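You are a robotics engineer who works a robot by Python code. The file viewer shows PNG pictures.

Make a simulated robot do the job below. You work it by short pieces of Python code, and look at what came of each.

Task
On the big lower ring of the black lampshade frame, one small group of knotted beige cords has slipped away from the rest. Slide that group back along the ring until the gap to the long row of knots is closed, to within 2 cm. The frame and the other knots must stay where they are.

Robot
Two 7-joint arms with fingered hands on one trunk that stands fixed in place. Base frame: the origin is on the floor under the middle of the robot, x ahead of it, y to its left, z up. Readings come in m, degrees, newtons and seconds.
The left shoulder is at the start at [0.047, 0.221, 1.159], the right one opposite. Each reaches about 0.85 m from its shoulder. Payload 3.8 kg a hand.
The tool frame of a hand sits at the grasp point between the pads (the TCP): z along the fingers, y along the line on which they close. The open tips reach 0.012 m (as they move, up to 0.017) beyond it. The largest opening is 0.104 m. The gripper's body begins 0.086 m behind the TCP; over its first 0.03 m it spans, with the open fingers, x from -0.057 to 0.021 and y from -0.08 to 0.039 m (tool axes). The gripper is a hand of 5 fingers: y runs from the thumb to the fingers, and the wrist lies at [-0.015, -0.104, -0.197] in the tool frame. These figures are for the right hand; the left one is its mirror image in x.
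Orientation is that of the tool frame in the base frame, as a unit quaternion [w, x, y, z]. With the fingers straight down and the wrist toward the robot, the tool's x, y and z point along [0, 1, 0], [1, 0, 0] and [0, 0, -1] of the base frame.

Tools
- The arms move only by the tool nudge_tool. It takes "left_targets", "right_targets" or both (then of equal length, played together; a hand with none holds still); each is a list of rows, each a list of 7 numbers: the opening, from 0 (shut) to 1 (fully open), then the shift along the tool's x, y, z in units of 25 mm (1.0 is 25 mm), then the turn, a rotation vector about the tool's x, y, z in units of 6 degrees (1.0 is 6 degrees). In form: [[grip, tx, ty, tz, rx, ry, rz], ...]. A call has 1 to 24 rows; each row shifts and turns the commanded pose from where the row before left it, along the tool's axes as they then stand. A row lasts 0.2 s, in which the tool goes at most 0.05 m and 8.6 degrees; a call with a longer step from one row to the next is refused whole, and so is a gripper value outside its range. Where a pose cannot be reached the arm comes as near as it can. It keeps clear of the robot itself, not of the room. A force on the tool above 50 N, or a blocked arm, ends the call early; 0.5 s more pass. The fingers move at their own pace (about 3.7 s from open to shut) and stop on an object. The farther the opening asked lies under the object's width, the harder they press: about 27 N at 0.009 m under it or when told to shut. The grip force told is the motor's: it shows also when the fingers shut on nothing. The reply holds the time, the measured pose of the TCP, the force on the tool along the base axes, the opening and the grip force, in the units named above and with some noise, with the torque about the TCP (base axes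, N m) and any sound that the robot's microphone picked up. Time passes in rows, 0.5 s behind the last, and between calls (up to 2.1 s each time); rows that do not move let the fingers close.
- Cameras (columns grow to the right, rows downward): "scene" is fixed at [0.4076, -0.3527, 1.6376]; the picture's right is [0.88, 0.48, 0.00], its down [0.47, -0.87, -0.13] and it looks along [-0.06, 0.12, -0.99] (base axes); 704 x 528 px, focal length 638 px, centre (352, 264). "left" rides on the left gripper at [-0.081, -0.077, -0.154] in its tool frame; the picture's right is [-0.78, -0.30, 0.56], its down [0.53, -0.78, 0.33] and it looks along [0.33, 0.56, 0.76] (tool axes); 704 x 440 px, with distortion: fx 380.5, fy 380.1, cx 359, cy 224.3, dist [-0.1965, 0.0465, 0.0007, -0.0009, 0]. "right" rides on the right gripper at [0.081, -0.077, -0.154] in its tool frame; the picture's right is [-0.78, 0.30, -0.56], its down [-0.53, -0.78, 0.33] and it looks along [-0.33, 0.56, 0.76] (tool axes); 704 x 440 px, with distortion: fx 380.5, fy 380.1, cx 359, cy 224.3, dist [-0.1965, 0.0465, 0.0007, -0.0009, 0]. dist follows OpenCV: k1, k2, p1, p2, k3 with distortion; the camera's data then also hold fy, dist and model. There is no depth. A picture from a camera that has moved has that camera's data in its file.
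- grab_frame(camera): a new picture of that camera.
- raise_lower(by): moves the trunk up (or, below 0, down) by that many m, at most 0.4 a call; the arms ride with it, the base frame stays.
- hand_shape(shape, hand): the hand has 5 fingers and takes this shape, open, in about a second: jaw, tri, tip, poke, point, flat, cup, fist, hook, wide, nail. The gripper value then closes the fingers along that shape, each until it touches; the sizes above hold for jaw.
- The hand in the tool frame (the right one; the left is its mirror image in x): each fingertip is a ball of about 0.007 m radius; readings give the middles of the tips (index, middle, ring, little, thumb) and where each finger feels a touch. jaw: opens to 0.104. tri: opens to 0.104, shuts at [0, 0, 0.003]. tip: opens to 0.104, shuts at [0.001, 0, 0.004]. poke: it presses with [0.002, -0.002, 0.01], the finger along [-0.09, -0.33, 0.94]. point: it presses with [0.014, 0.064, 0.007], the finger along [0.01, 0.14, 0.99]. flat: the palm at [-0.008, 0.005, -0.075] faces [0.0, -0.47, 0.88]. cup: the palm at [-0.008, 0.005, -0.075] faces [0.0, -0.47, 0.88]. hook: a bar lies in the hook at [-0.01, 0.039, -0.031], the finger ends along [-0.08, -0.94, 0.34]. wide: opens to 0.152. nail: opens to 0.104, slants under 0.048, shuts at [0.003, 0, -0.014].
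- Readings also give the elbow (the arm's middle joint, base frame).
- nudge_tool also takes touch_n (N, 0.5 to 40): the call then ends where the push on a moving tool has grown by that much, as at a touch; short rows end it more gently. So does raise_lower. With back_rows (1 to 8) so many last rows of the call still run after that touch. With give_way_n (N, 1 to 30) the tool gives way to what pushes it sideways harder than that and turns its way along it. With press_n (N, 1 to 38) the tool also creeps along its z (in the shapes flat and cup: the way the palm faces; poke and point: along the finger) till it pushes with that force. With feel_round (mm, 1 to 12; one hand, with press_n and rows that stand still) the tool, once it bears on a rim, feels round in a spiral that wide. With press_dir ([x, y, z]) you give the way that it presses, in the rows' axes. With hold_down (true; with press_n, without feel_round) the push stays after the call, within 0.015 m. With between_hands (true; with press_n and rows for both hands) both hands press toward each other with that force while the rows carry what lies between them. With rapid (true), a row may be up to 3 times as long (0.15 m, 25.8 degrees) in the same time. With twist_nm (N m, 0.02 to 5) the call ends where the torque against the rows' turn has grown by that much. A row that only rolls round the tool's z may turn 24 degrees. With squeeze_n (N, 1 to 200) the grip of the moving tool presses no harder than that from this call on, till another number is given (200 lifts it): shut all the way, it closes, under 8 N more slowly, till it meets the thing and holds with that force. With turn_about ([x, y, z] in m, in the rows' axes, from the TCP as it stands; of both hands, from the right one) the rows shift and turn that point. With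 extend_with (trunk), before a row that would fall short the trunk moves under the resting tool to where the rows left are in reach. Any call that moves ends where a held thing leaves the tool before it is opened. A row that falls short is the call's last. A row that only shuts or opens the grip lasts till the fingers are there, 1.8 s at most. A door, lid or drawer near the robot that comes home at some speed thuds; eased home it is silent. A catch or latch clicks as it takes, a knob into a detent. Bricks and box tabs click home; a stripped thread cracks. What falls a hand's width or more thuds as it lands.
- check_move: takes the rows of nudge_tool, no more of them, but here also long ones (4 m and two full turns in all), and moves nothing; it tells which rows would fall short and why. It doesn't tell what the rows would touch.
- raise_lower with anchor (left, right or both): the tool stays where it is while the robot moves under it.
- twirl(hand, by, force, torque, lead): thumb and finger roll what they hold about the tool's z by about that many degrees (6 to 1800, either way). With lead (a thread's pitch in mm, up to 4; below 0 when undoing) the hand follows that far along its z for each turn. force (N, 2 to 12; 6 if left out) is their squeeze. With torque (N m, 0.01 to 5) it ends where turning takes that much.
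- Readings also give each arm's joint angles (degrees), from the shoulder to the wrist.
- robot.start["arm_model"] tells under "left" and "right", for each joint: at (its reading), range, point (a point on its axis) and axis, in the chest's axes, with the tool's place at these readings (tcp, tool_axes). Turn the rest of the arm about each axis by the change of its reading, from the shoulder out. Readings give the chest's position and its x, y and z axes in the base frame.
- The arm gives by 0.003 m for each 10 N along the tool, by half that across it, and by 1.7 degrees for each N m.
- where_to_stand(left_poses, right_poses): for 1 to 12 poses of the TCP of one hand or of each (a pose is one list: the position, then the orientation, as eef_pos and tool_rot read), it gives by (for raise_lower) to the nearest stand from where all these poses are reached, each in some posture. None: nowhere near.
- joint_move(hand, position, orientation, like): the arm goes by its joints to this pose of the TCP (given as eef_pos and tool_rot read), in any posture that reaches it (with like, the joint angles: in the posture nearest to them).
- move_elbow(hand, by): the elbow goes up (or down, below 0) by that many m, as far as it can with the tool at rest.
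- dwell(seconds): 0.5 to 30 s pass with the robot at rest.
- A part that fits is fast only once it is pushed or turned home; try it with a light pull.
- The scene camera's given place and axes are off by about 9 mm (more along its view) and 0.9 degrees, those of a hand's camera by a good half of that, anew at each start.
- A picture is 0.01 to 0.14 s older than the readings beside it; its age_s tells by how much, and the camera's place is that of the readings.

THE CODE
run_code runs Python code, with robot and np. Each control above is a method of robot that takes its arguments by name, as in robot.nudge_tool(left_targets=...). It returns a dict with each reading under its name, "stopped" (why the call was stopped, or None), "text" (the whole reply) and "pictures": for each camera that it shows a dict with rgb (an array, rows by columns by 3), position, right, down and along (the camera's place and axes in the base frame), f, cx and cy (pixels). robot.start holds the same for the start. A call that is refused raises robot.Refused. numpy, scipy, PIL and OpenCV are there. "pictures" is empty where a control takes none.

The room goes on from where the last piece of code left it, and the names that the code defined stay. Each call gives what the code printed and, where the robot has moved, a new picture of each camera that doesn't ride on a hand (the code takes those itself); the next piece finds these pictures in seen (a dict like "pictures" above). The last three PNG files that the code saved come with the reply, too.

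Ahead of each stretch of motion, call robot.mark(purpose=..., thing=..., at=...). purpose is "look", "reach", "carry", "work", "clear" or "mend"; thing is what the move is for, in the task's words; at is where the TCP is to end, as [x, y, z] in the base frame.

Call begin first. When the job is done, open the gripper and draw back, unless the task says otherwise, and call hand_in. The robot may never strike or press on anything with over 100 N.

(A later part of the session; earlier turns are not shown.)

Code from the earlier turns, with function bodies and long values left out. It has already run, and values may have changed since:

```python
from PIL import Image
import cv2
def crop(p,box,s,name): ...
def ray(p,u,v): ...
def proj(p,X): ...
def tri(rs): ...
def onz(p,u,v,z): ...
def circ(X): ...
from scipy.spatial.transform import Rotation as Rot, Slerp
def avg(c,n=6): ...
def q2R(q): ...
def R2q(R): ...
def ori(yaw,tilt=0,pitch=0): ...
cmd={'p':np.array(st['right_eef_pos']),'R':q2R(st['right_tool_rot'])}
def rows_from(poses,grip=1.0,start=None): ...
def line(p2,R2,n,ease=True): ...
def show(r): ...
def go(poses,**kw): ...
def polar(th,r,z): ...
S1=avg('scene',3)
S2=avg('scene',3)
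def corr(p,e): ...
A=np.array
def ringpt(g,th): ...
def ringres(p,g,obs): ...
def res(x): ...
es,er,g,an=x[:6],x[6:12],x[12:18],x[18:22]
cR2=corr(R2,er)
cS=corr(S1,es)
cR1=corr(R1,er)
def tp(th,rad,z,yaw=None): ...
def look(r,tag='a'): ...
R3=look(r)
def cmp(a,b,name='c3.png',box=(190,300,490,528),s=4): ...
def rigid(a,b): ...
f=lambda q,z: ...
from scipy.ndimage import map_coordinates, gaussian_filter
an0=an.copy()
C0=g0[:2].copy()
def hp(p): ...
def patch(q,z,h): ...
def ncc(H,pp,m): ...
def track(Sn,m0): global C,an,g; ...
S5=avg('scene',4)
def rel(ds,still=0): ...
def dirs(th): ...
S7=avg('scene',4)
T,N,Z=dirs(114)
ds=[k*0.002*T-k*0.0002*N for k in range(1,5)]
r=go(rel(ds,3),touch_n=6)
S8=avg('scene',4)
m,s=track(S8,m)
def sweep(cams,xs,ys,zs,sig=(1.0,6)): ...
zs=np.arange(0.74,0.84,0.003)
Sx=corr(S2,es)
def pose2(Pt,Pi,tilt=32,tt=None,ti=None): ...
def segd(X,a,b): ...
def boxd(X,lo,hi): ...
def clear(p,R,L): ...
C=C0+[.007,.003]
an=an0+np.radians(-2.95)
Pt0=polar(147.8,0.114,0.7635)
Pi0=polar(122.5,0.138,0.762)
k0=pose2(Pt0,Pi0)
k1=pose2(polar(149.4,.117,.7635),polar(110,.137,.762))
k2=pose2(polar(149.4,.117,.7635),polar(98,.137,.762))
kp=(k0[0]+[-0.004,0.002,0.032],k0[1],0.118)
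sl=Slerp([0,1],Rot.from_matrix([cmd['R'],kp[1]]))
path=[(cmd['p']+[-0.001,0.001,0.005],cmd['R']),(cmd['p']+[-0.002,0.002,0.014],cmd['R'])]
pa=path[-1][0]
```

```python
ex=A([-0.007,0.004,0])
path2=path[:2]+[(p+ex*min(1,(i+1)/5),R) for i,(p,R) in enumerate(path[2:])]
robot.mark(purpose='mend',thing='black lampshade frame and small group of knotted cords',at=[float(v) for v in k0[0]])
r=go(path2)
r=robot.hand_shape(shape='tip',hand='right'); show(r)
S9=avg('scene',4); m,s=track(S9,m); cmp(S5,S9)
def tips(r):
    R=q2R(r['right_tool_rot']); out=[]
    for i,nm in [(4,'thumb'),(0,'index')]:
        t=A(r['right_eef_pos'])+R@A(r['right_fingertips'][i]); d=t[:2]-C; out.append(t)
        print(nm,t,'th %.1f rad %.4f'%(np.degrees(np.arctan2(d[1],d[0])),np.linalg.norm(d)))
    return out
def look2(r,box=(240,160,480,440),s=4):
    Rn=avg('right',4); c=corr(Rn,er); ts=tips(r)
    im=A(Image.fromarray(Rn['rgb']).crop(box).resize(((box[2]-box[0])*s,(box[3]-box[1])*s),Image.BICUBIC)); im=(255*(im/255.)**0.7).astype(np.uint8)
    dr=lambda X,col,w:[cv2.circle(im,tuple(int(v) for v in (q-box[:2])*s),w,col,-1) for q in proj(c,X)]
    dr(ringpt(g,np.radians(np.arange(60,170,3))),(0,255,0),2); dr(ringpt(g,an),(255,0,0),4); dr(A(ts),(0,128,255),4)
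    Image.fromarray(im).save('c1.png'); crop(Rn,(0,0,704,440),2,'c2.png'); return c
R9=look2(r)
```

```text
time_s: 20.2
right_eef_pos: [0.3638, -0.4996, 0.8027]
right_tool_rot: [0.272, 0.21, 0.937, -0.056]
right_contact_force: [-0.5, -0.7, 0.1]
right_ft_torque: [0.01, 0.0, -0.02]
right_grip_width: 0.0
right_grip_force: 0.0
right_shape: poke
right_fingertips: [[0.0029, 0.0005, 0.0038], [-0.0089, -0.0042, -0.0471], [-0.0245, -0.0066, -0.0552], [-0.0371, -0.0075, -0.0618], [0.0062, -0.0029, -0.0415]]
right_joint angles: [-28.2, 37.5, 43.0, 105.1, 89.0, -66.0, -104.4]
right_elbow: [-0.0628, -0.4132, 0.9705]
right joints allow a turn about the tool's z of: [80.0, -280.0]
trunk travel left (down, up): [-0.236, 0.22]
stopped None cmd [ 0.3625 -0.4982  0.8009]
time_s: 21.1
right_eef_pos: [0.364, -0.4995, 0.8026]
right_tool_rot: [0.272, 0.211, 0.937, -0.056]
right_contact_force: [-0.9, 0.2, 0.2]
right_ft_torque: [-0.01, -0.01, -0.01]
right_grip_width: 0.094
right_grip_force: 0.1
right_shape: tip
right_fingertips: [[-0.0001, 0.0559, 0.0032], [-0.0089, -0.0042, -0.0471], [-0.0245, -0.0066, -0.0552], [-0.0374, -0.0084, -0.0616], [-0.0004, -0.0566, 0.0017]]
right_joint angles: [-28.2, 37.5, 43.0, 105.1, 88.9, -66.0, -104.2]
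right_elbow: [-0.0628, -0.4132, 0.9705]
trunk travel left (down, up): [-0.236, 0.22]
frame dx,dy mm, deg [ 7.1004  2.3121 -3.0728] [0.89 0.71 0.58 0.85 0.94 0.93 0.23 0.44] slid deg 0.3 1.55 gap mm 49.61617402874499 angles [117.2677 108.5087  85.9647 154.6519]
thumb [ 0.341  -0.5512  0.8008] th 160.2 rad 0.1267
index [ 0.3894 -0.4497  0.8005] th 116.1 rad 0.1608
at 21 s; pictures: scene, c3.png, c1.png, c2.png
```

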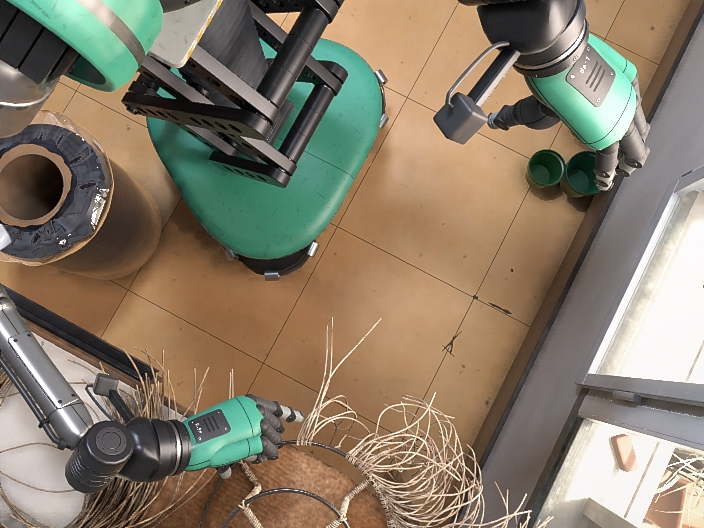

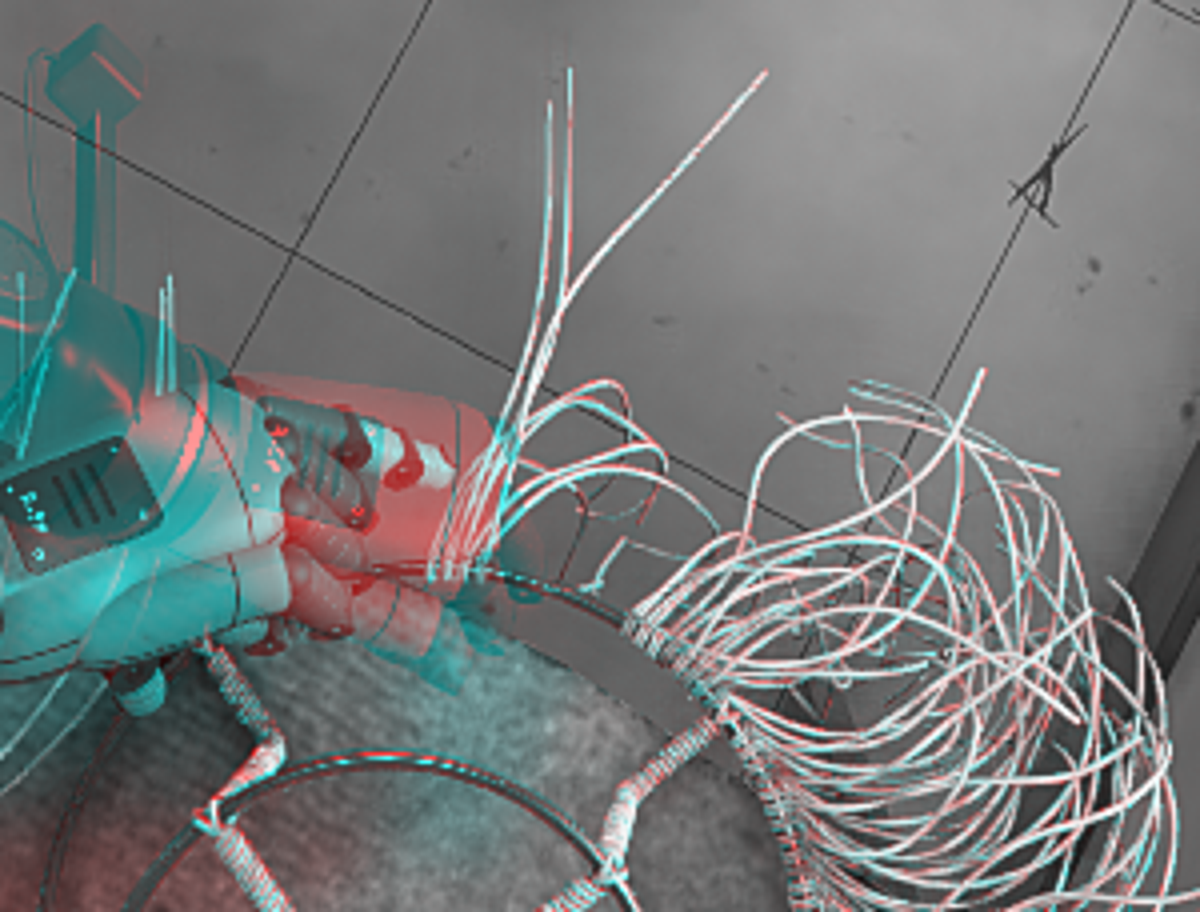

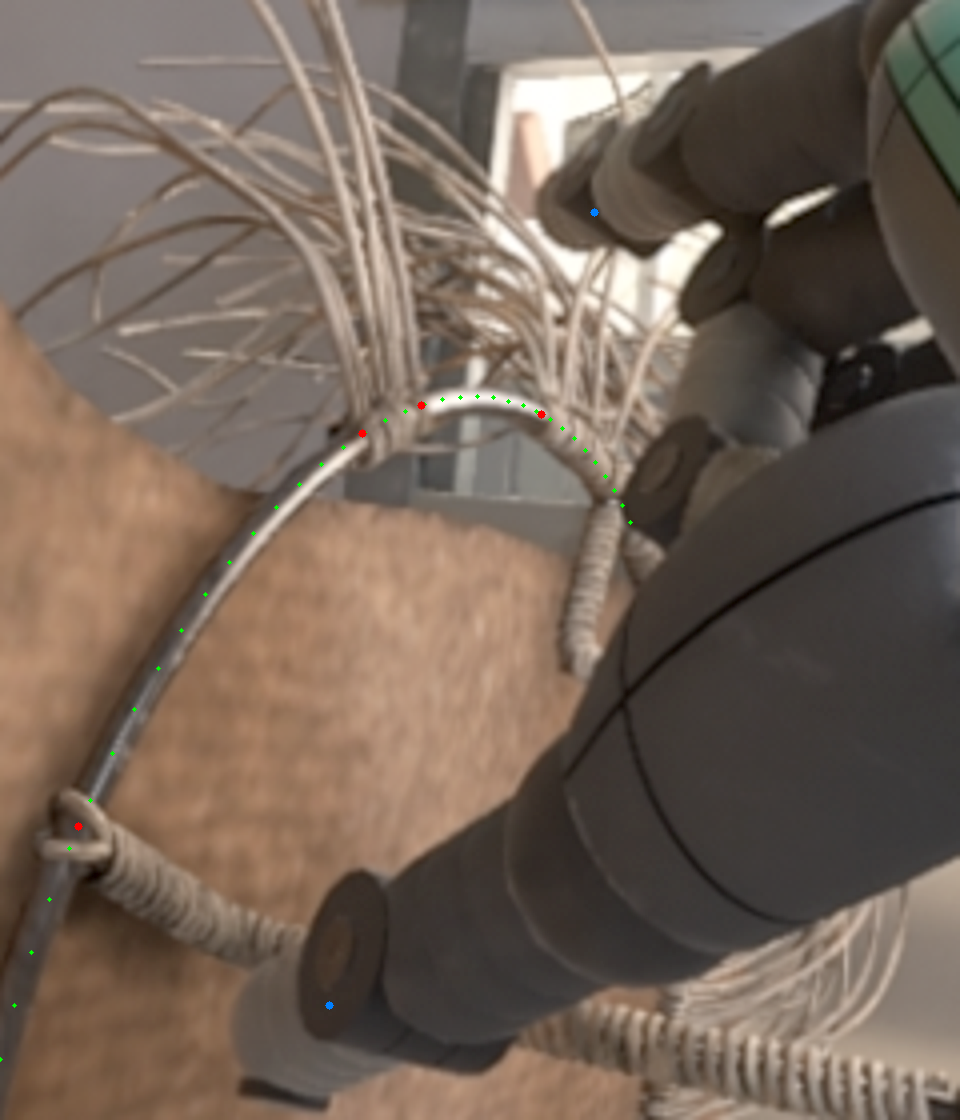

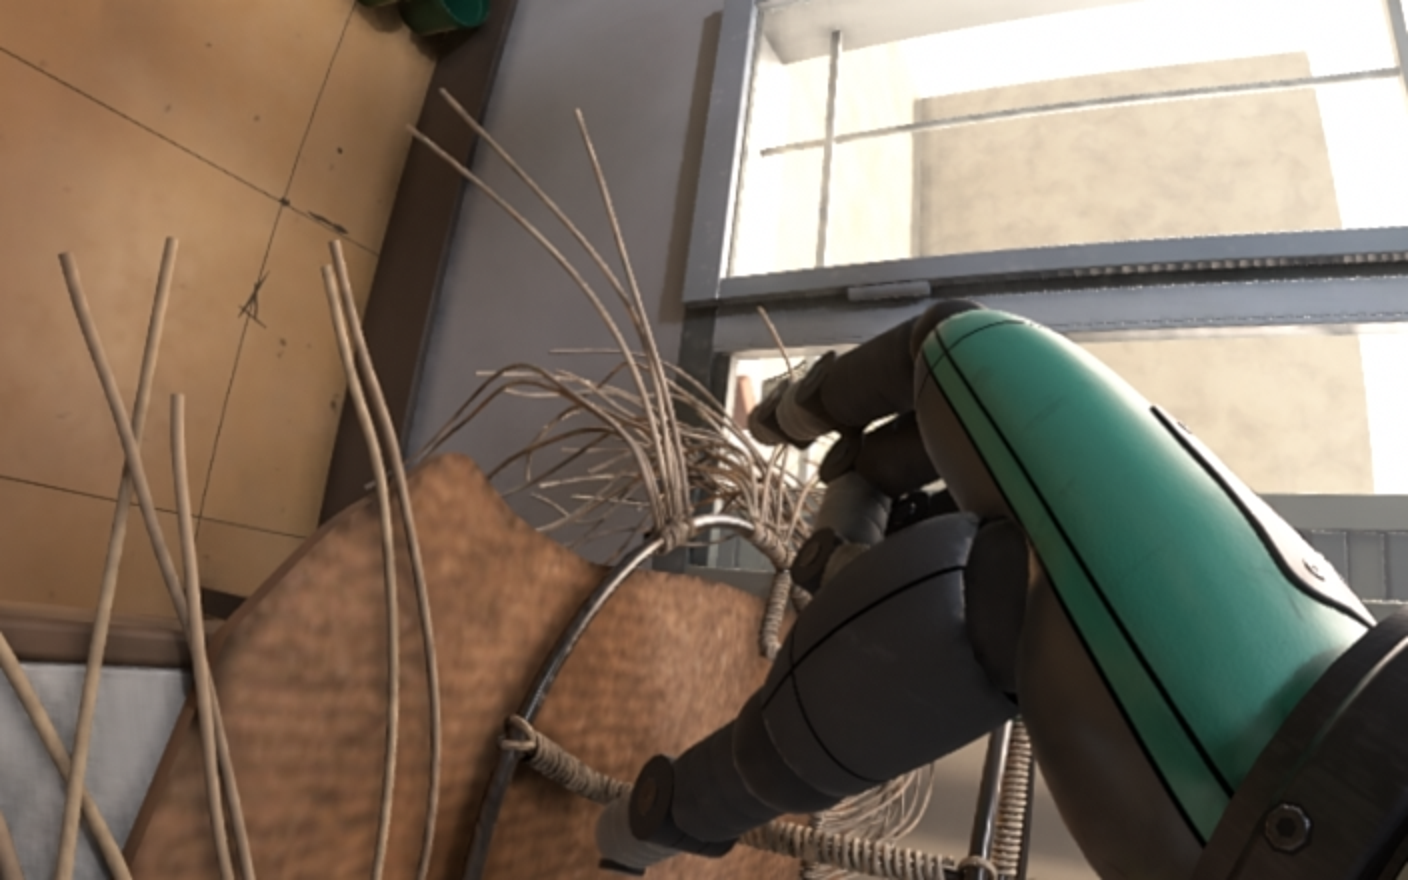

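```python
def go(poses,grips=None,**kw):
    rows=rows_from(poses)
    if grips is None: grips=[cmd['g']]*len(rows)
    for row,gv in zip(rows,grips): row[0]=float(gv)
    r=robot.nudge_tool(right_targets=rows,**kw)
    cmd['g']=float(grips[-1])
    if r['stopped']: cmd['p']=np.array(r['right_eef_pos']); cmd['R']=q2R(r['right_tool_rot'])
    else: cmd['p'],cmd['R']=poses[-1]
    show(r); print('stopped',r['stopped'],'cmd',cmd['p'],cmd['g']); return r
sp=np.degrees(an[3]); gr=np.degrees(an[0])
Pt0=polar(sp-7.5,0.1135,0.7635); Pi0=polar(gr+5.2,0.138,0.762)
L=np.linalg.norm(Pt0-Pi0); print(L)
k0=pose2(Pt0,Pi0,32,A([0,-L/2,0.006]),A([0.001,L/2,0.007]))
gv=(L-0.016)/0.104
ps=line(k0[0]+[0,0.001,0.012],k0[1],11)
ps=[(np.r_[p[:2],cmd['p'][2]+(ps[-1][0][2]-cmd['p'][2])*((i+1)/11)**1.5],R) for i,(p,R) in enumerate(ps)]
r=go(ps,[gv]*11)
R10=look2(r)
```

```text
0.05886392994563333
time_s: 23.7
right_eef_pos: [0.3747, -0.504, 0.7815]
right_tool_rot: [0.272, 0.181, 0.944, -0.052]
right_contact_force: [-0.6, 0.3, -0.5]
right_ft_torque: [-0.03, 0.0, -0.03]
right_grip_width: 0.0424
right_grip_force: 0.0
right_shape: tip
right_fingertips: [[0.0001, 0.0283, 0.0039], [-0.0089, -0.0042, -0.0471], [-0.0245, -0.0066, -0.0552], [-0.0362, -0.008, -0.0615], [-0.0005, -0.0294, 0.0023]]
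right_joint angles: [-24.5, 39.6, 38.9, 98.9, 90.2, -66.6, -109.8]
right_elbow: [-0.0463, -0.4203, 0.9658]
right joints allow a turn about the tool's z of: [90.0, -150.0]
trunk travel left (down, up): [-0.236, 0.22]
stopped None cmd [ 0.3727 -0.5029  0.7805] 0.41215317255416667
thumb [ 0.3654 -0.5319  0.7798] th 146.8 rad 0.1134
index [ 0.387  -0.4784  0.7782] th 122.4 rad 0.1368
at 24 s; pictures: scene, c1.png, c2.png
```

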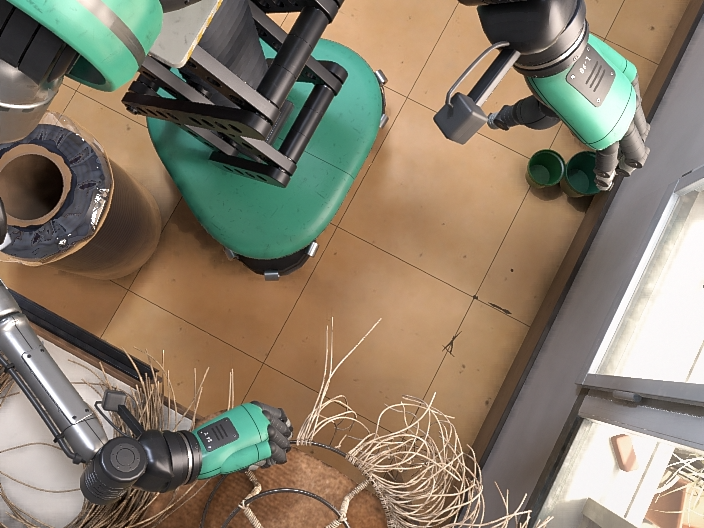

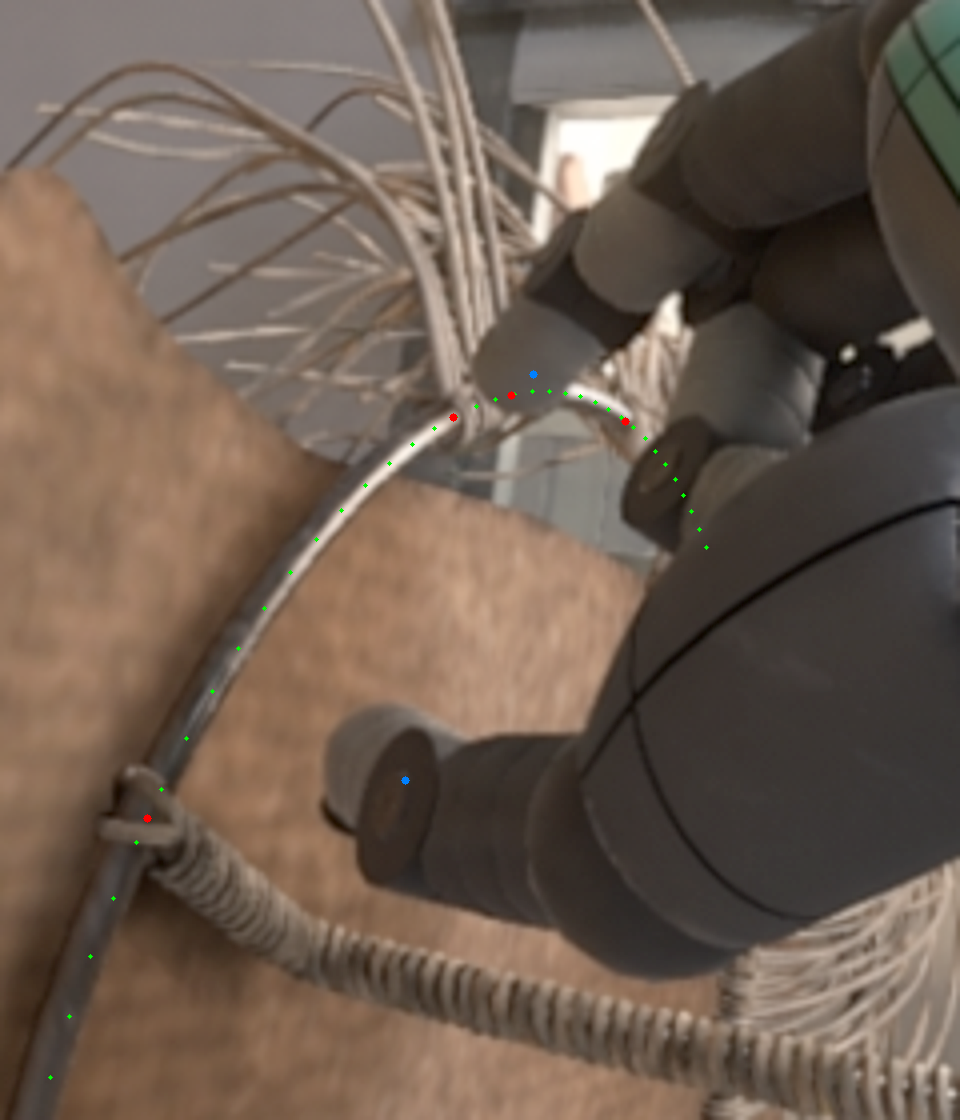

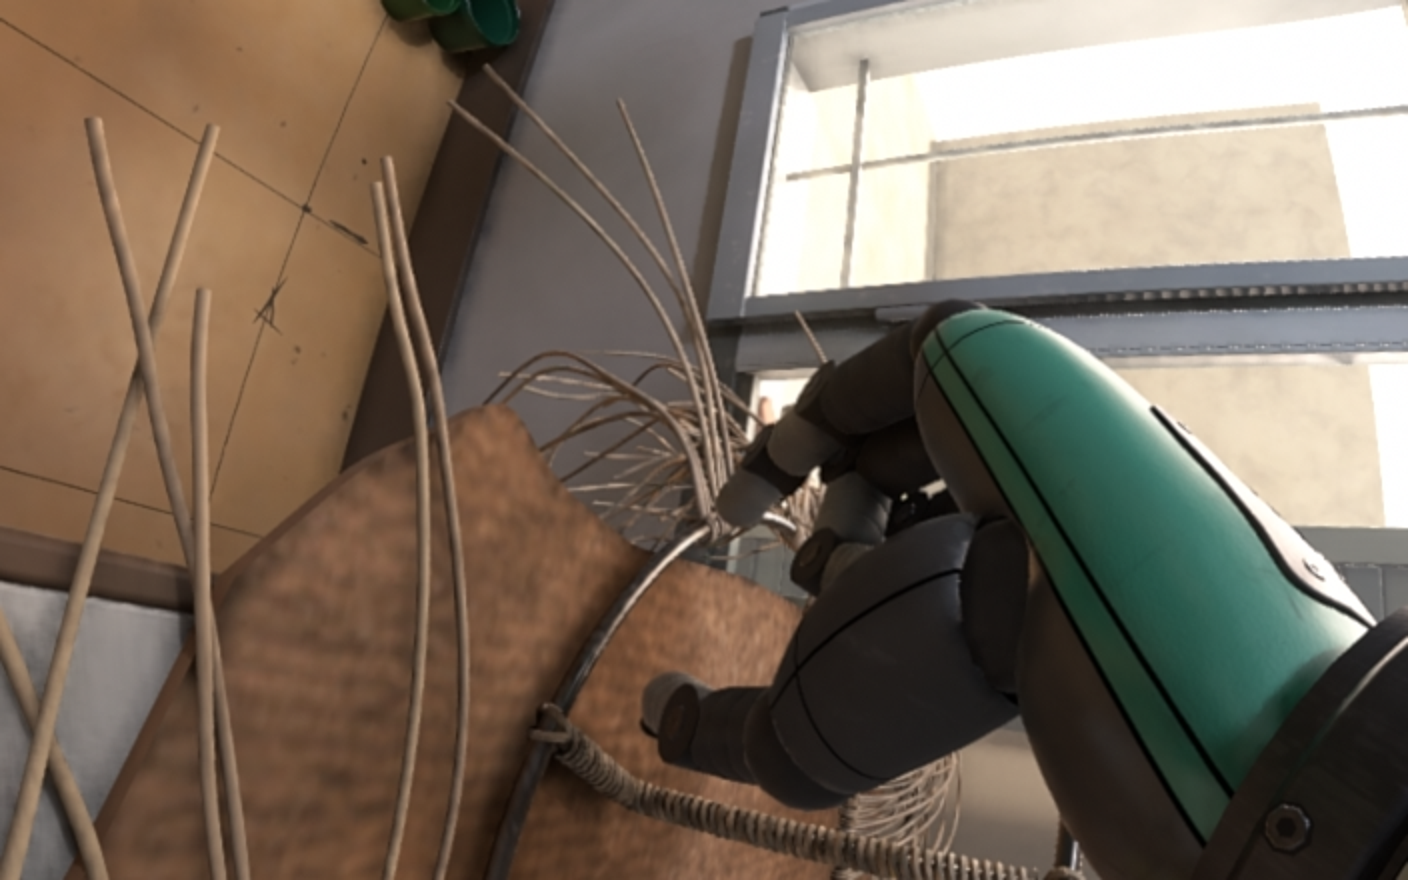

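```python
TT=lambda L:(A([-0.0005,-L/2-0.0005,0.0022]),A([0.0,L/2-0.0005,0.0037]))
off=A([0.001,-0.001,0.0013])
def P2(Pt,Pi):
    L=np.linalg.norm(Pi-Pt); p,R,L=pose2(Pt,Pi,32,*TT(L)); return (p-off,R),(L-0.0149)/0.104
ka,_=P2(polar(147.2,0.1138,0.7637),polar(123,0.138,0.7627)); print(_)
r=go(line(*ka,5),touch_n=3)
ts=tips(r)
ok=r['stopped'] is None and ts[0][2]<0.766
if ok:
    pol0=lambda th,rad,z:polar(th,rad,z)+np.r_[C0-C,0]
    kb,_=P2(pol0(151.8,0.116,0.7635),pol0(127.3,0.138,0.7627)); print(_)
    robot.mark(purpose='mend',thing='black lampshade frame',at=[float(v) for v in kb[0]])
    r=go(line(*kb,7),touch_n=7)
S11=avg('scene',4); m,s=track(S11,[2,1,-1]); cmp(S1,S11)
R11=look2(r)
```

```text
0.4129989854048307
time_s: 25.2
right_eef_pos: [0.3733, -0.5035, 0.7654]
right_tool_rot: [0.272, 0.172, 0.946, -0.043]
right_contact_force: [-0.9, 0.5, 0.9]
right_ft_torque: [-0.05, 0.04, 0.0]
right_grip_width: 0.0425
right_grip_force: 0.0
right_shape: tip
right_fingertips: [[0.0001, 0.0283, 0.0039], [-0.0089, -0.0042, -0.0471], [-0.0245, -0.0066, -0.0552], [-0.0362, -0.008, -0.0615], [-0.0005, -0.0294, 0.0023]]
right_joint angles: [-22.9, 39.3, 37.0, 95.6, 91.2, -66.9, -113.6]
right_elbow: [-0.0437, -0.4189, 0.9616]
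right joints allow a turn about the tool's z of: [90.0, -150.0]
trunk travel left (down, up): [-0.236, 0.22]
stopped None cmd [ 0.3723 -0.5033  0.7643] 0.41215317255416667
thumb [ 0.3646 -0.5316  0.7634] th 146.9 rad 0.1142
index [ 0.385  -0.4776  0.7624] th 122.9 rad 0.1386
0.41469820398711427
time_s: 27.1
right_eef_pos: [0.3599, -0.5127, 0.7656]
right_tool_rot: [0.274, 0.156, 0.948, -0.041]
right_contact_force: [1.0, 0.6, 1.1]
right_ft_torque: [-0.06, 0.03, 0.07]
right_grip_width: 0.0435
right_grip_force: 0.2
right_shape: tip
right_fingertips: [[0.0001, 0.0283, 0.0039], [-0.0089, -0.0042, -0.0471], [-0.0245, -0.0066, -0.0552], [-0.0362, -0.008, -0.0615], [-0.0005, -0.0294, 0.0023]]
right_touch: [-, -, -, -, [0.0042, -0.0329, 0.0029]]
right_joint angles: [-24.3, 39.1, 39.2, 94.5, 93.0, -69.4, -117.2]
right_elbow: [-0.0496, -0.4168, 0.9673]
right joints allow a turn about the tool's z of: [100.0, -150.0]
trunk travel left (down, up): [-0.236, 0.22]
stopped None cmd [ 0.3577 -0.5121  0.7642] 0.41215317255416667
frame dx,dy mm, deg [ 0.0819 -0.9056 -0.5224] [ 0.95  0.76 -0.1   0.96  0.91  0.88  0.49  0.49] slid deg 0.2 1.36 gap mm 49.83626004742149 angles [119.9182 111.1592  88.5152 157.2024]
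thumb [ 0.3521 -0.5411  0.7637] th 150.9 rad 0.1157
index [ 0.3708 -0.4865  0.7625] th 126.6 rad 0.1381
at 27 s; pictures: scene, c3.png, c1.png, c2.png
```

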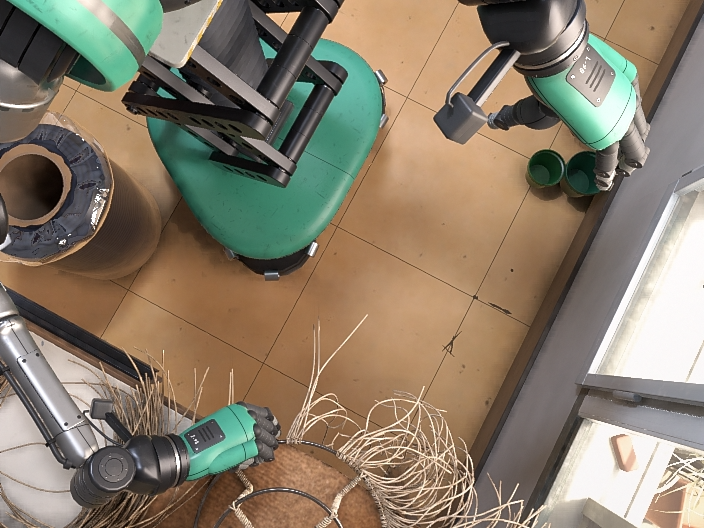

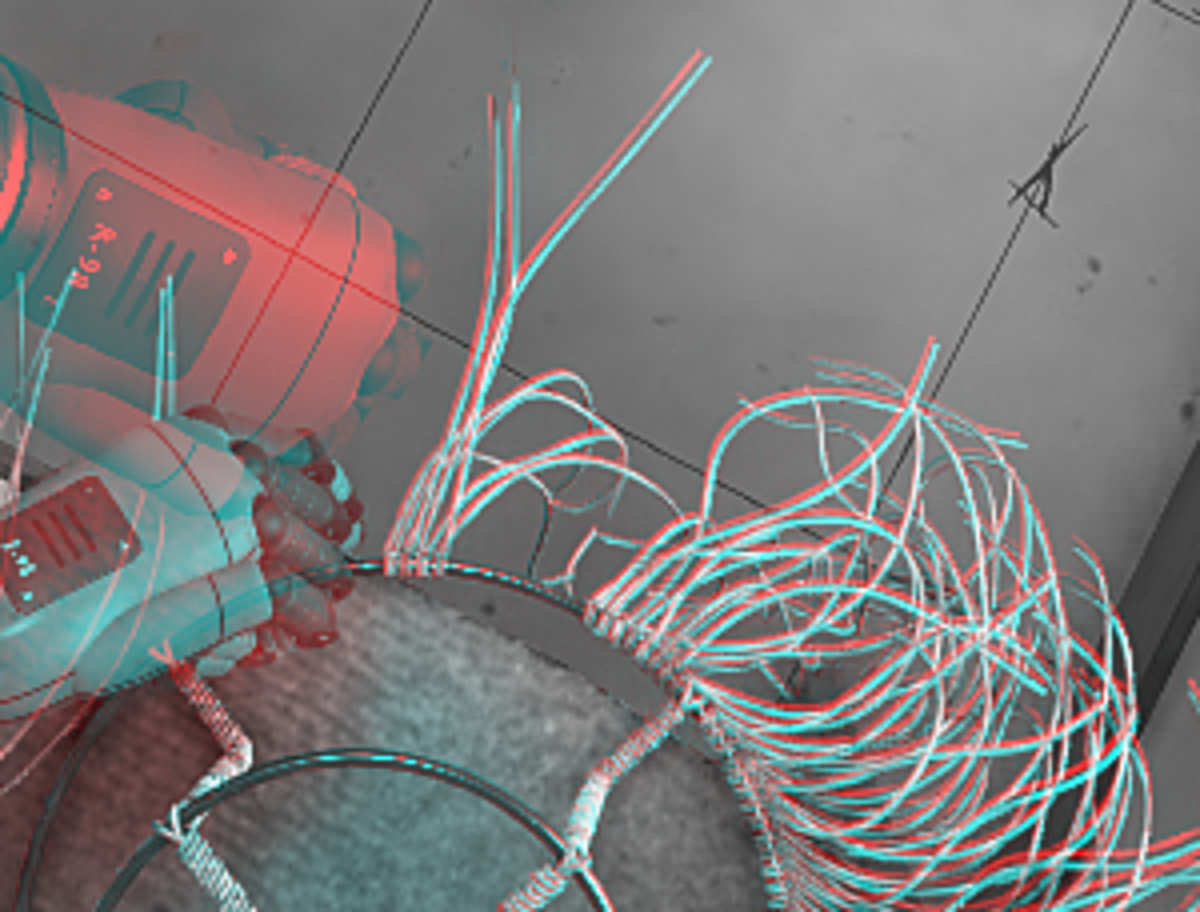

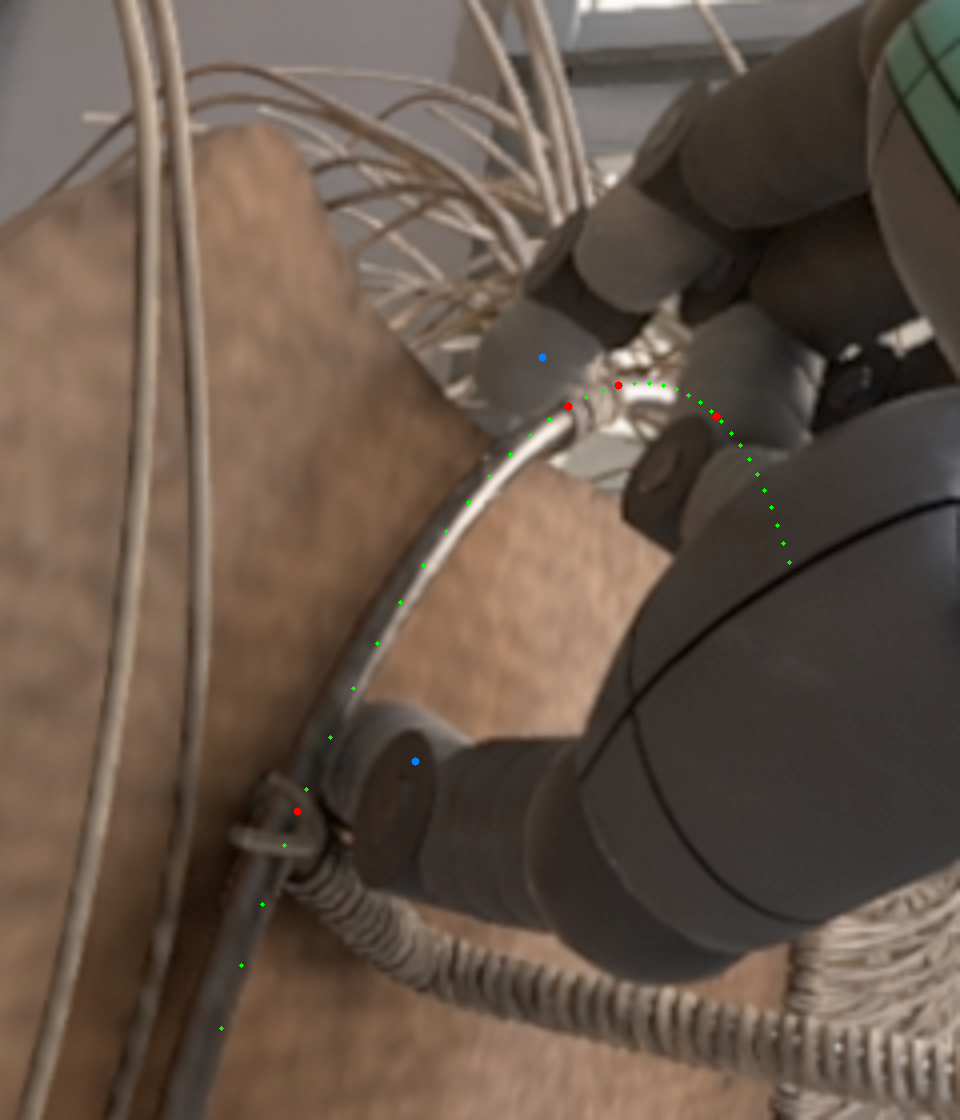

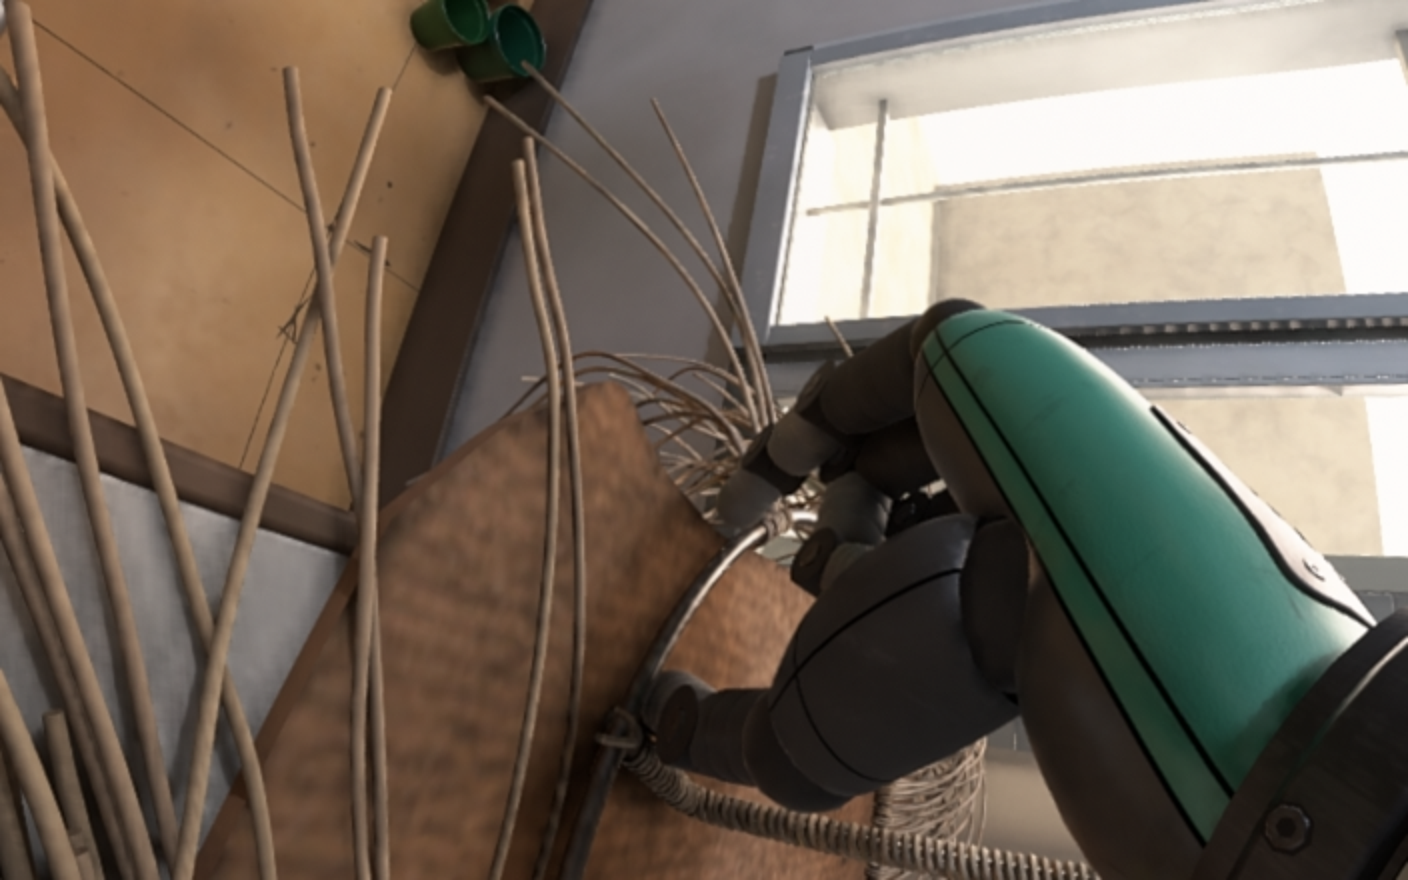

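```python
from scipy.optimize import brentq
PtH=pol0(151.8,0.116,0.7633)
def spread(n,rad=0.1378,z=0.7612,step=0.0325):
    ps,gs=[],[]
    for k in range(1,n+1):
        gv=min(1.0,cmd['g']+k*step); L=gv*0.104+0.0149
        th=brentq(lambda t:np.linalg.norm(polar(t,rad,z)-PtH)-L,80,140)
        ps.append(P2(PtH,polar(th,rad,z))[0]); gs.append(gv)
    print('to',th,gv); return ps,gs
ps,gs=spread(7)
robot.mark(purpose='work',thing='small group of knotted beige cords',at=[float(v) for v in P2(PtH,polar(101.5,0.1378,0.7612))[0][0]])
r=go(ps,gs)
S12=avg('scene',4); m,s=track(S12,m); cmp(S1,S12)
R12=look2(r)
```

```text
to 115.30596014217701 0.6396531725541666
time_s: 29.0
right_eef_pos: [0.3716, -0.5051, 0.7653]
right_tool_rot: [0.264, 0.263, 0.925, -0.079]
right_contact_force: [2.1, 1.5, 1.4]
right_ft_torque: [0.0, 0.01, 0.08]
right_grip_width: 0.0722
right_grip_force: 0.0
right_shape: tip
right_fingertips: [[-0.0007, 0.0429, 0.0038], [-0.0089, -0.0042, -0.0471], [-0.0245, -0.0066, -0.0552], [-0.0362, -0.008, -0.0615], [0.0, -0.0427, 0.0028]]
right_touch: [-, -, -, -, [0.0049, -0.0491, 0.0027]]
right_joint angles: [-26.0, 35.4, 38.0, 102.6, 82.5, -59.1, -100.6]
right_elbow: [-0.0586, -0.4082, 0.9573]
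right joints allow a turn about the tool's z of: [70.0, -160.0]
trunk travel left (down, up): [-0.236, 0.22]
stopped None cmd [ 0.3704 -0.5047  0.7633] 0.6396531725541666
frame dx,dy mm, deg [-1.3502 -2.2274  0.0432] [ 0.94  0.72 -0.05  0.89  0.92  0.95  0.57  0.54] slid deg 8.4 1.74 gap mm 31.789206515949697 angles [112.2837 103.5247  89.0807 157.7679]
thumb [ 0.3503 -0.5422  0.7632] th 150.9 rad 0.1161
index [ 0.3964 -0.4701  0.7621] th 113.3 rad 0.1399
at 30 s; pictures: scene, c3.png, c1.png, c2.png
```

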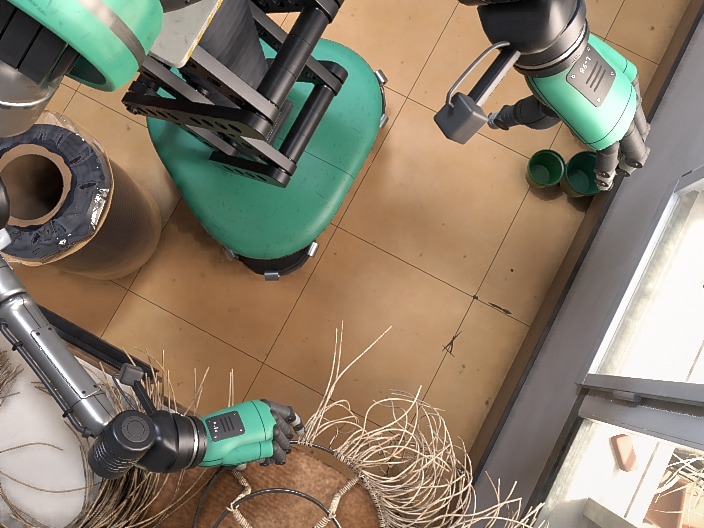

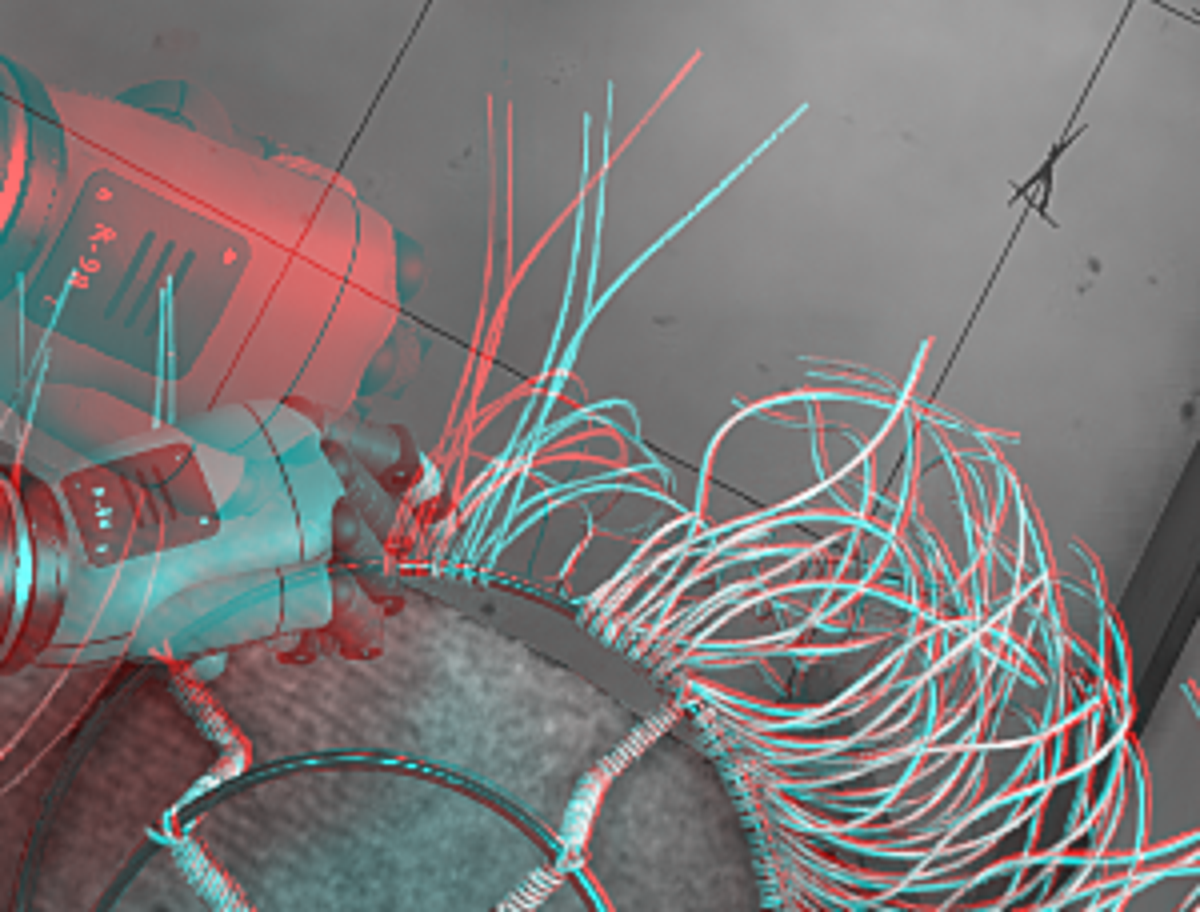

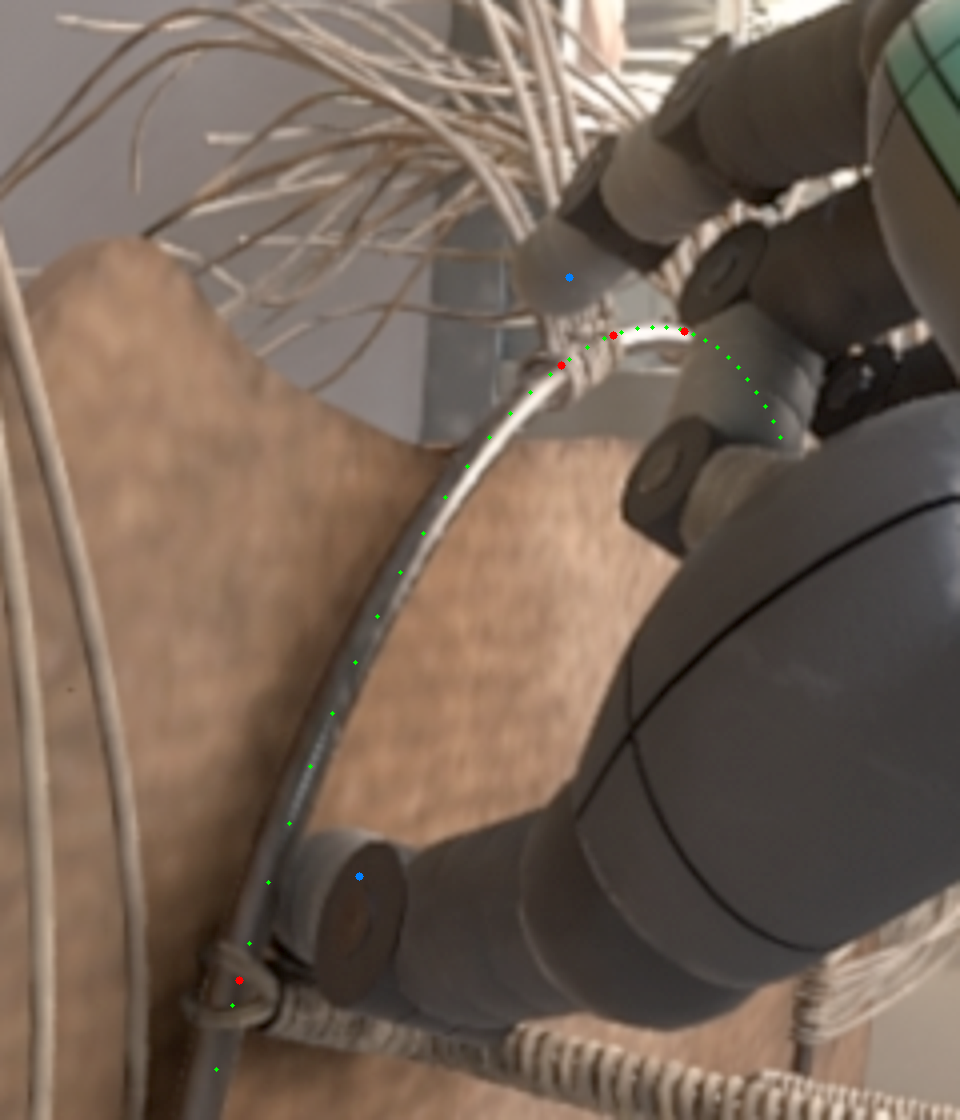

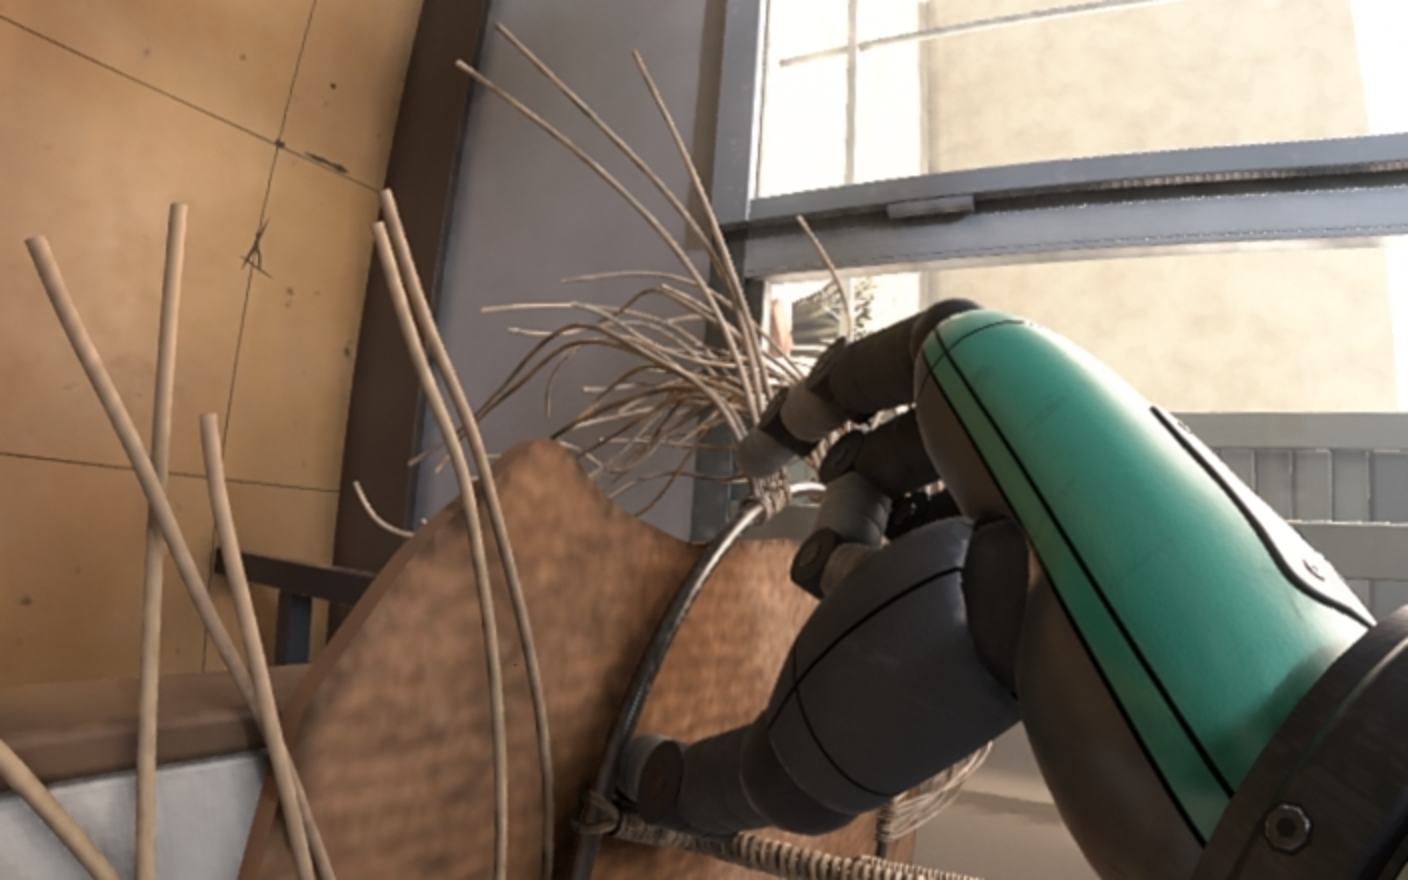

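```python
def spread(n,rad=0.1378,z=0.7605,step=0.0325):
    ps,gs=[],[]
    for k in range(1,n+1):
        gv=min(1.0,cmd['g']+k*step); L=np.interp(gv,[0.412,0.64,1.0],[0.0577,0.0852,0.120])
        th=brentq(lambda t:np.linalg.norm(polar(t,rad,z)-PtH)-L,80,140)
        ps.append(P2(PtH,polar(th,rad,z))[0]); gs.append(gv)
    print('to',th,gv,clear(*ps[-1],L)); return ps,gs
ps,gs=spread(8)
r=go(ps,gs)
S13=avg('scene',4); m,s=track(S13,m); crop(S13,(220,380,420,528),6,'c3.png')
R13=look2(r)
```

```text
to 99.8870020749967 0.8996531725541667 {'upper': array([18., 21., 63., 44.]), 'vsp': array([23., 34., 18., 46.])}
time_s: 31.8
right_eef_pos: [0.3888, -0.4993, 0.7641]
right_tool_rot: [0.254, 0.359, 0.892, -0.11]
right_contact_force: [0.8, -0.1, 3.6]
right_ft_torque: [-0.04, 0.01, 0.13]
right_grip_width: 0.0934
right_grip_force: 0.1
right_shape: tip
right_fingertips: [[0.0004, 0.0559, 0.0026], [-0.0089, -0.0042, -0.0471], [-0.0245, -0.0066, -0.0552], [-0.0362, -0.008, -0.0615], [-0.0009, -0.0552, 0.0028]]
right_touch: [-, -, -, -, [-0.0009, -0.0607, 0.0055]]
right_joint angles: [-24.5, 33.2, 34.4, 107.3, 68.0, -52.0, -82.1]
right_elbow: [-0.054, -0.3953, 0.9491]
right joints allow a turn about the tool's z of: [60.0, -170.0]
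trunk travel left (down, up): [-0.236, 0.22]
stopped None cmd [ 0.3876 -0.4996  0.763 ] 0.8996531725541667
frame dx,dy mm, deg [-1.0909 -3.9737 -2.8695] [ 0.8   0.75  0.54  0.88  0.86  0.85 -0.09  0.53] slid deg 18.55 1.63 gap mm 9.450475620286467 angles [ 99.2211  90.4621  86.1681 154.8553]
thumb [ 0.352  -0.5405  0.763 ] th 149.1 rad 0.1166
index [ 0.4284 -0.4599  0.7609] th 99.6 rad 0.1424
at 32 s; pictures: scene, c3.png, c1.png, c2.png
```

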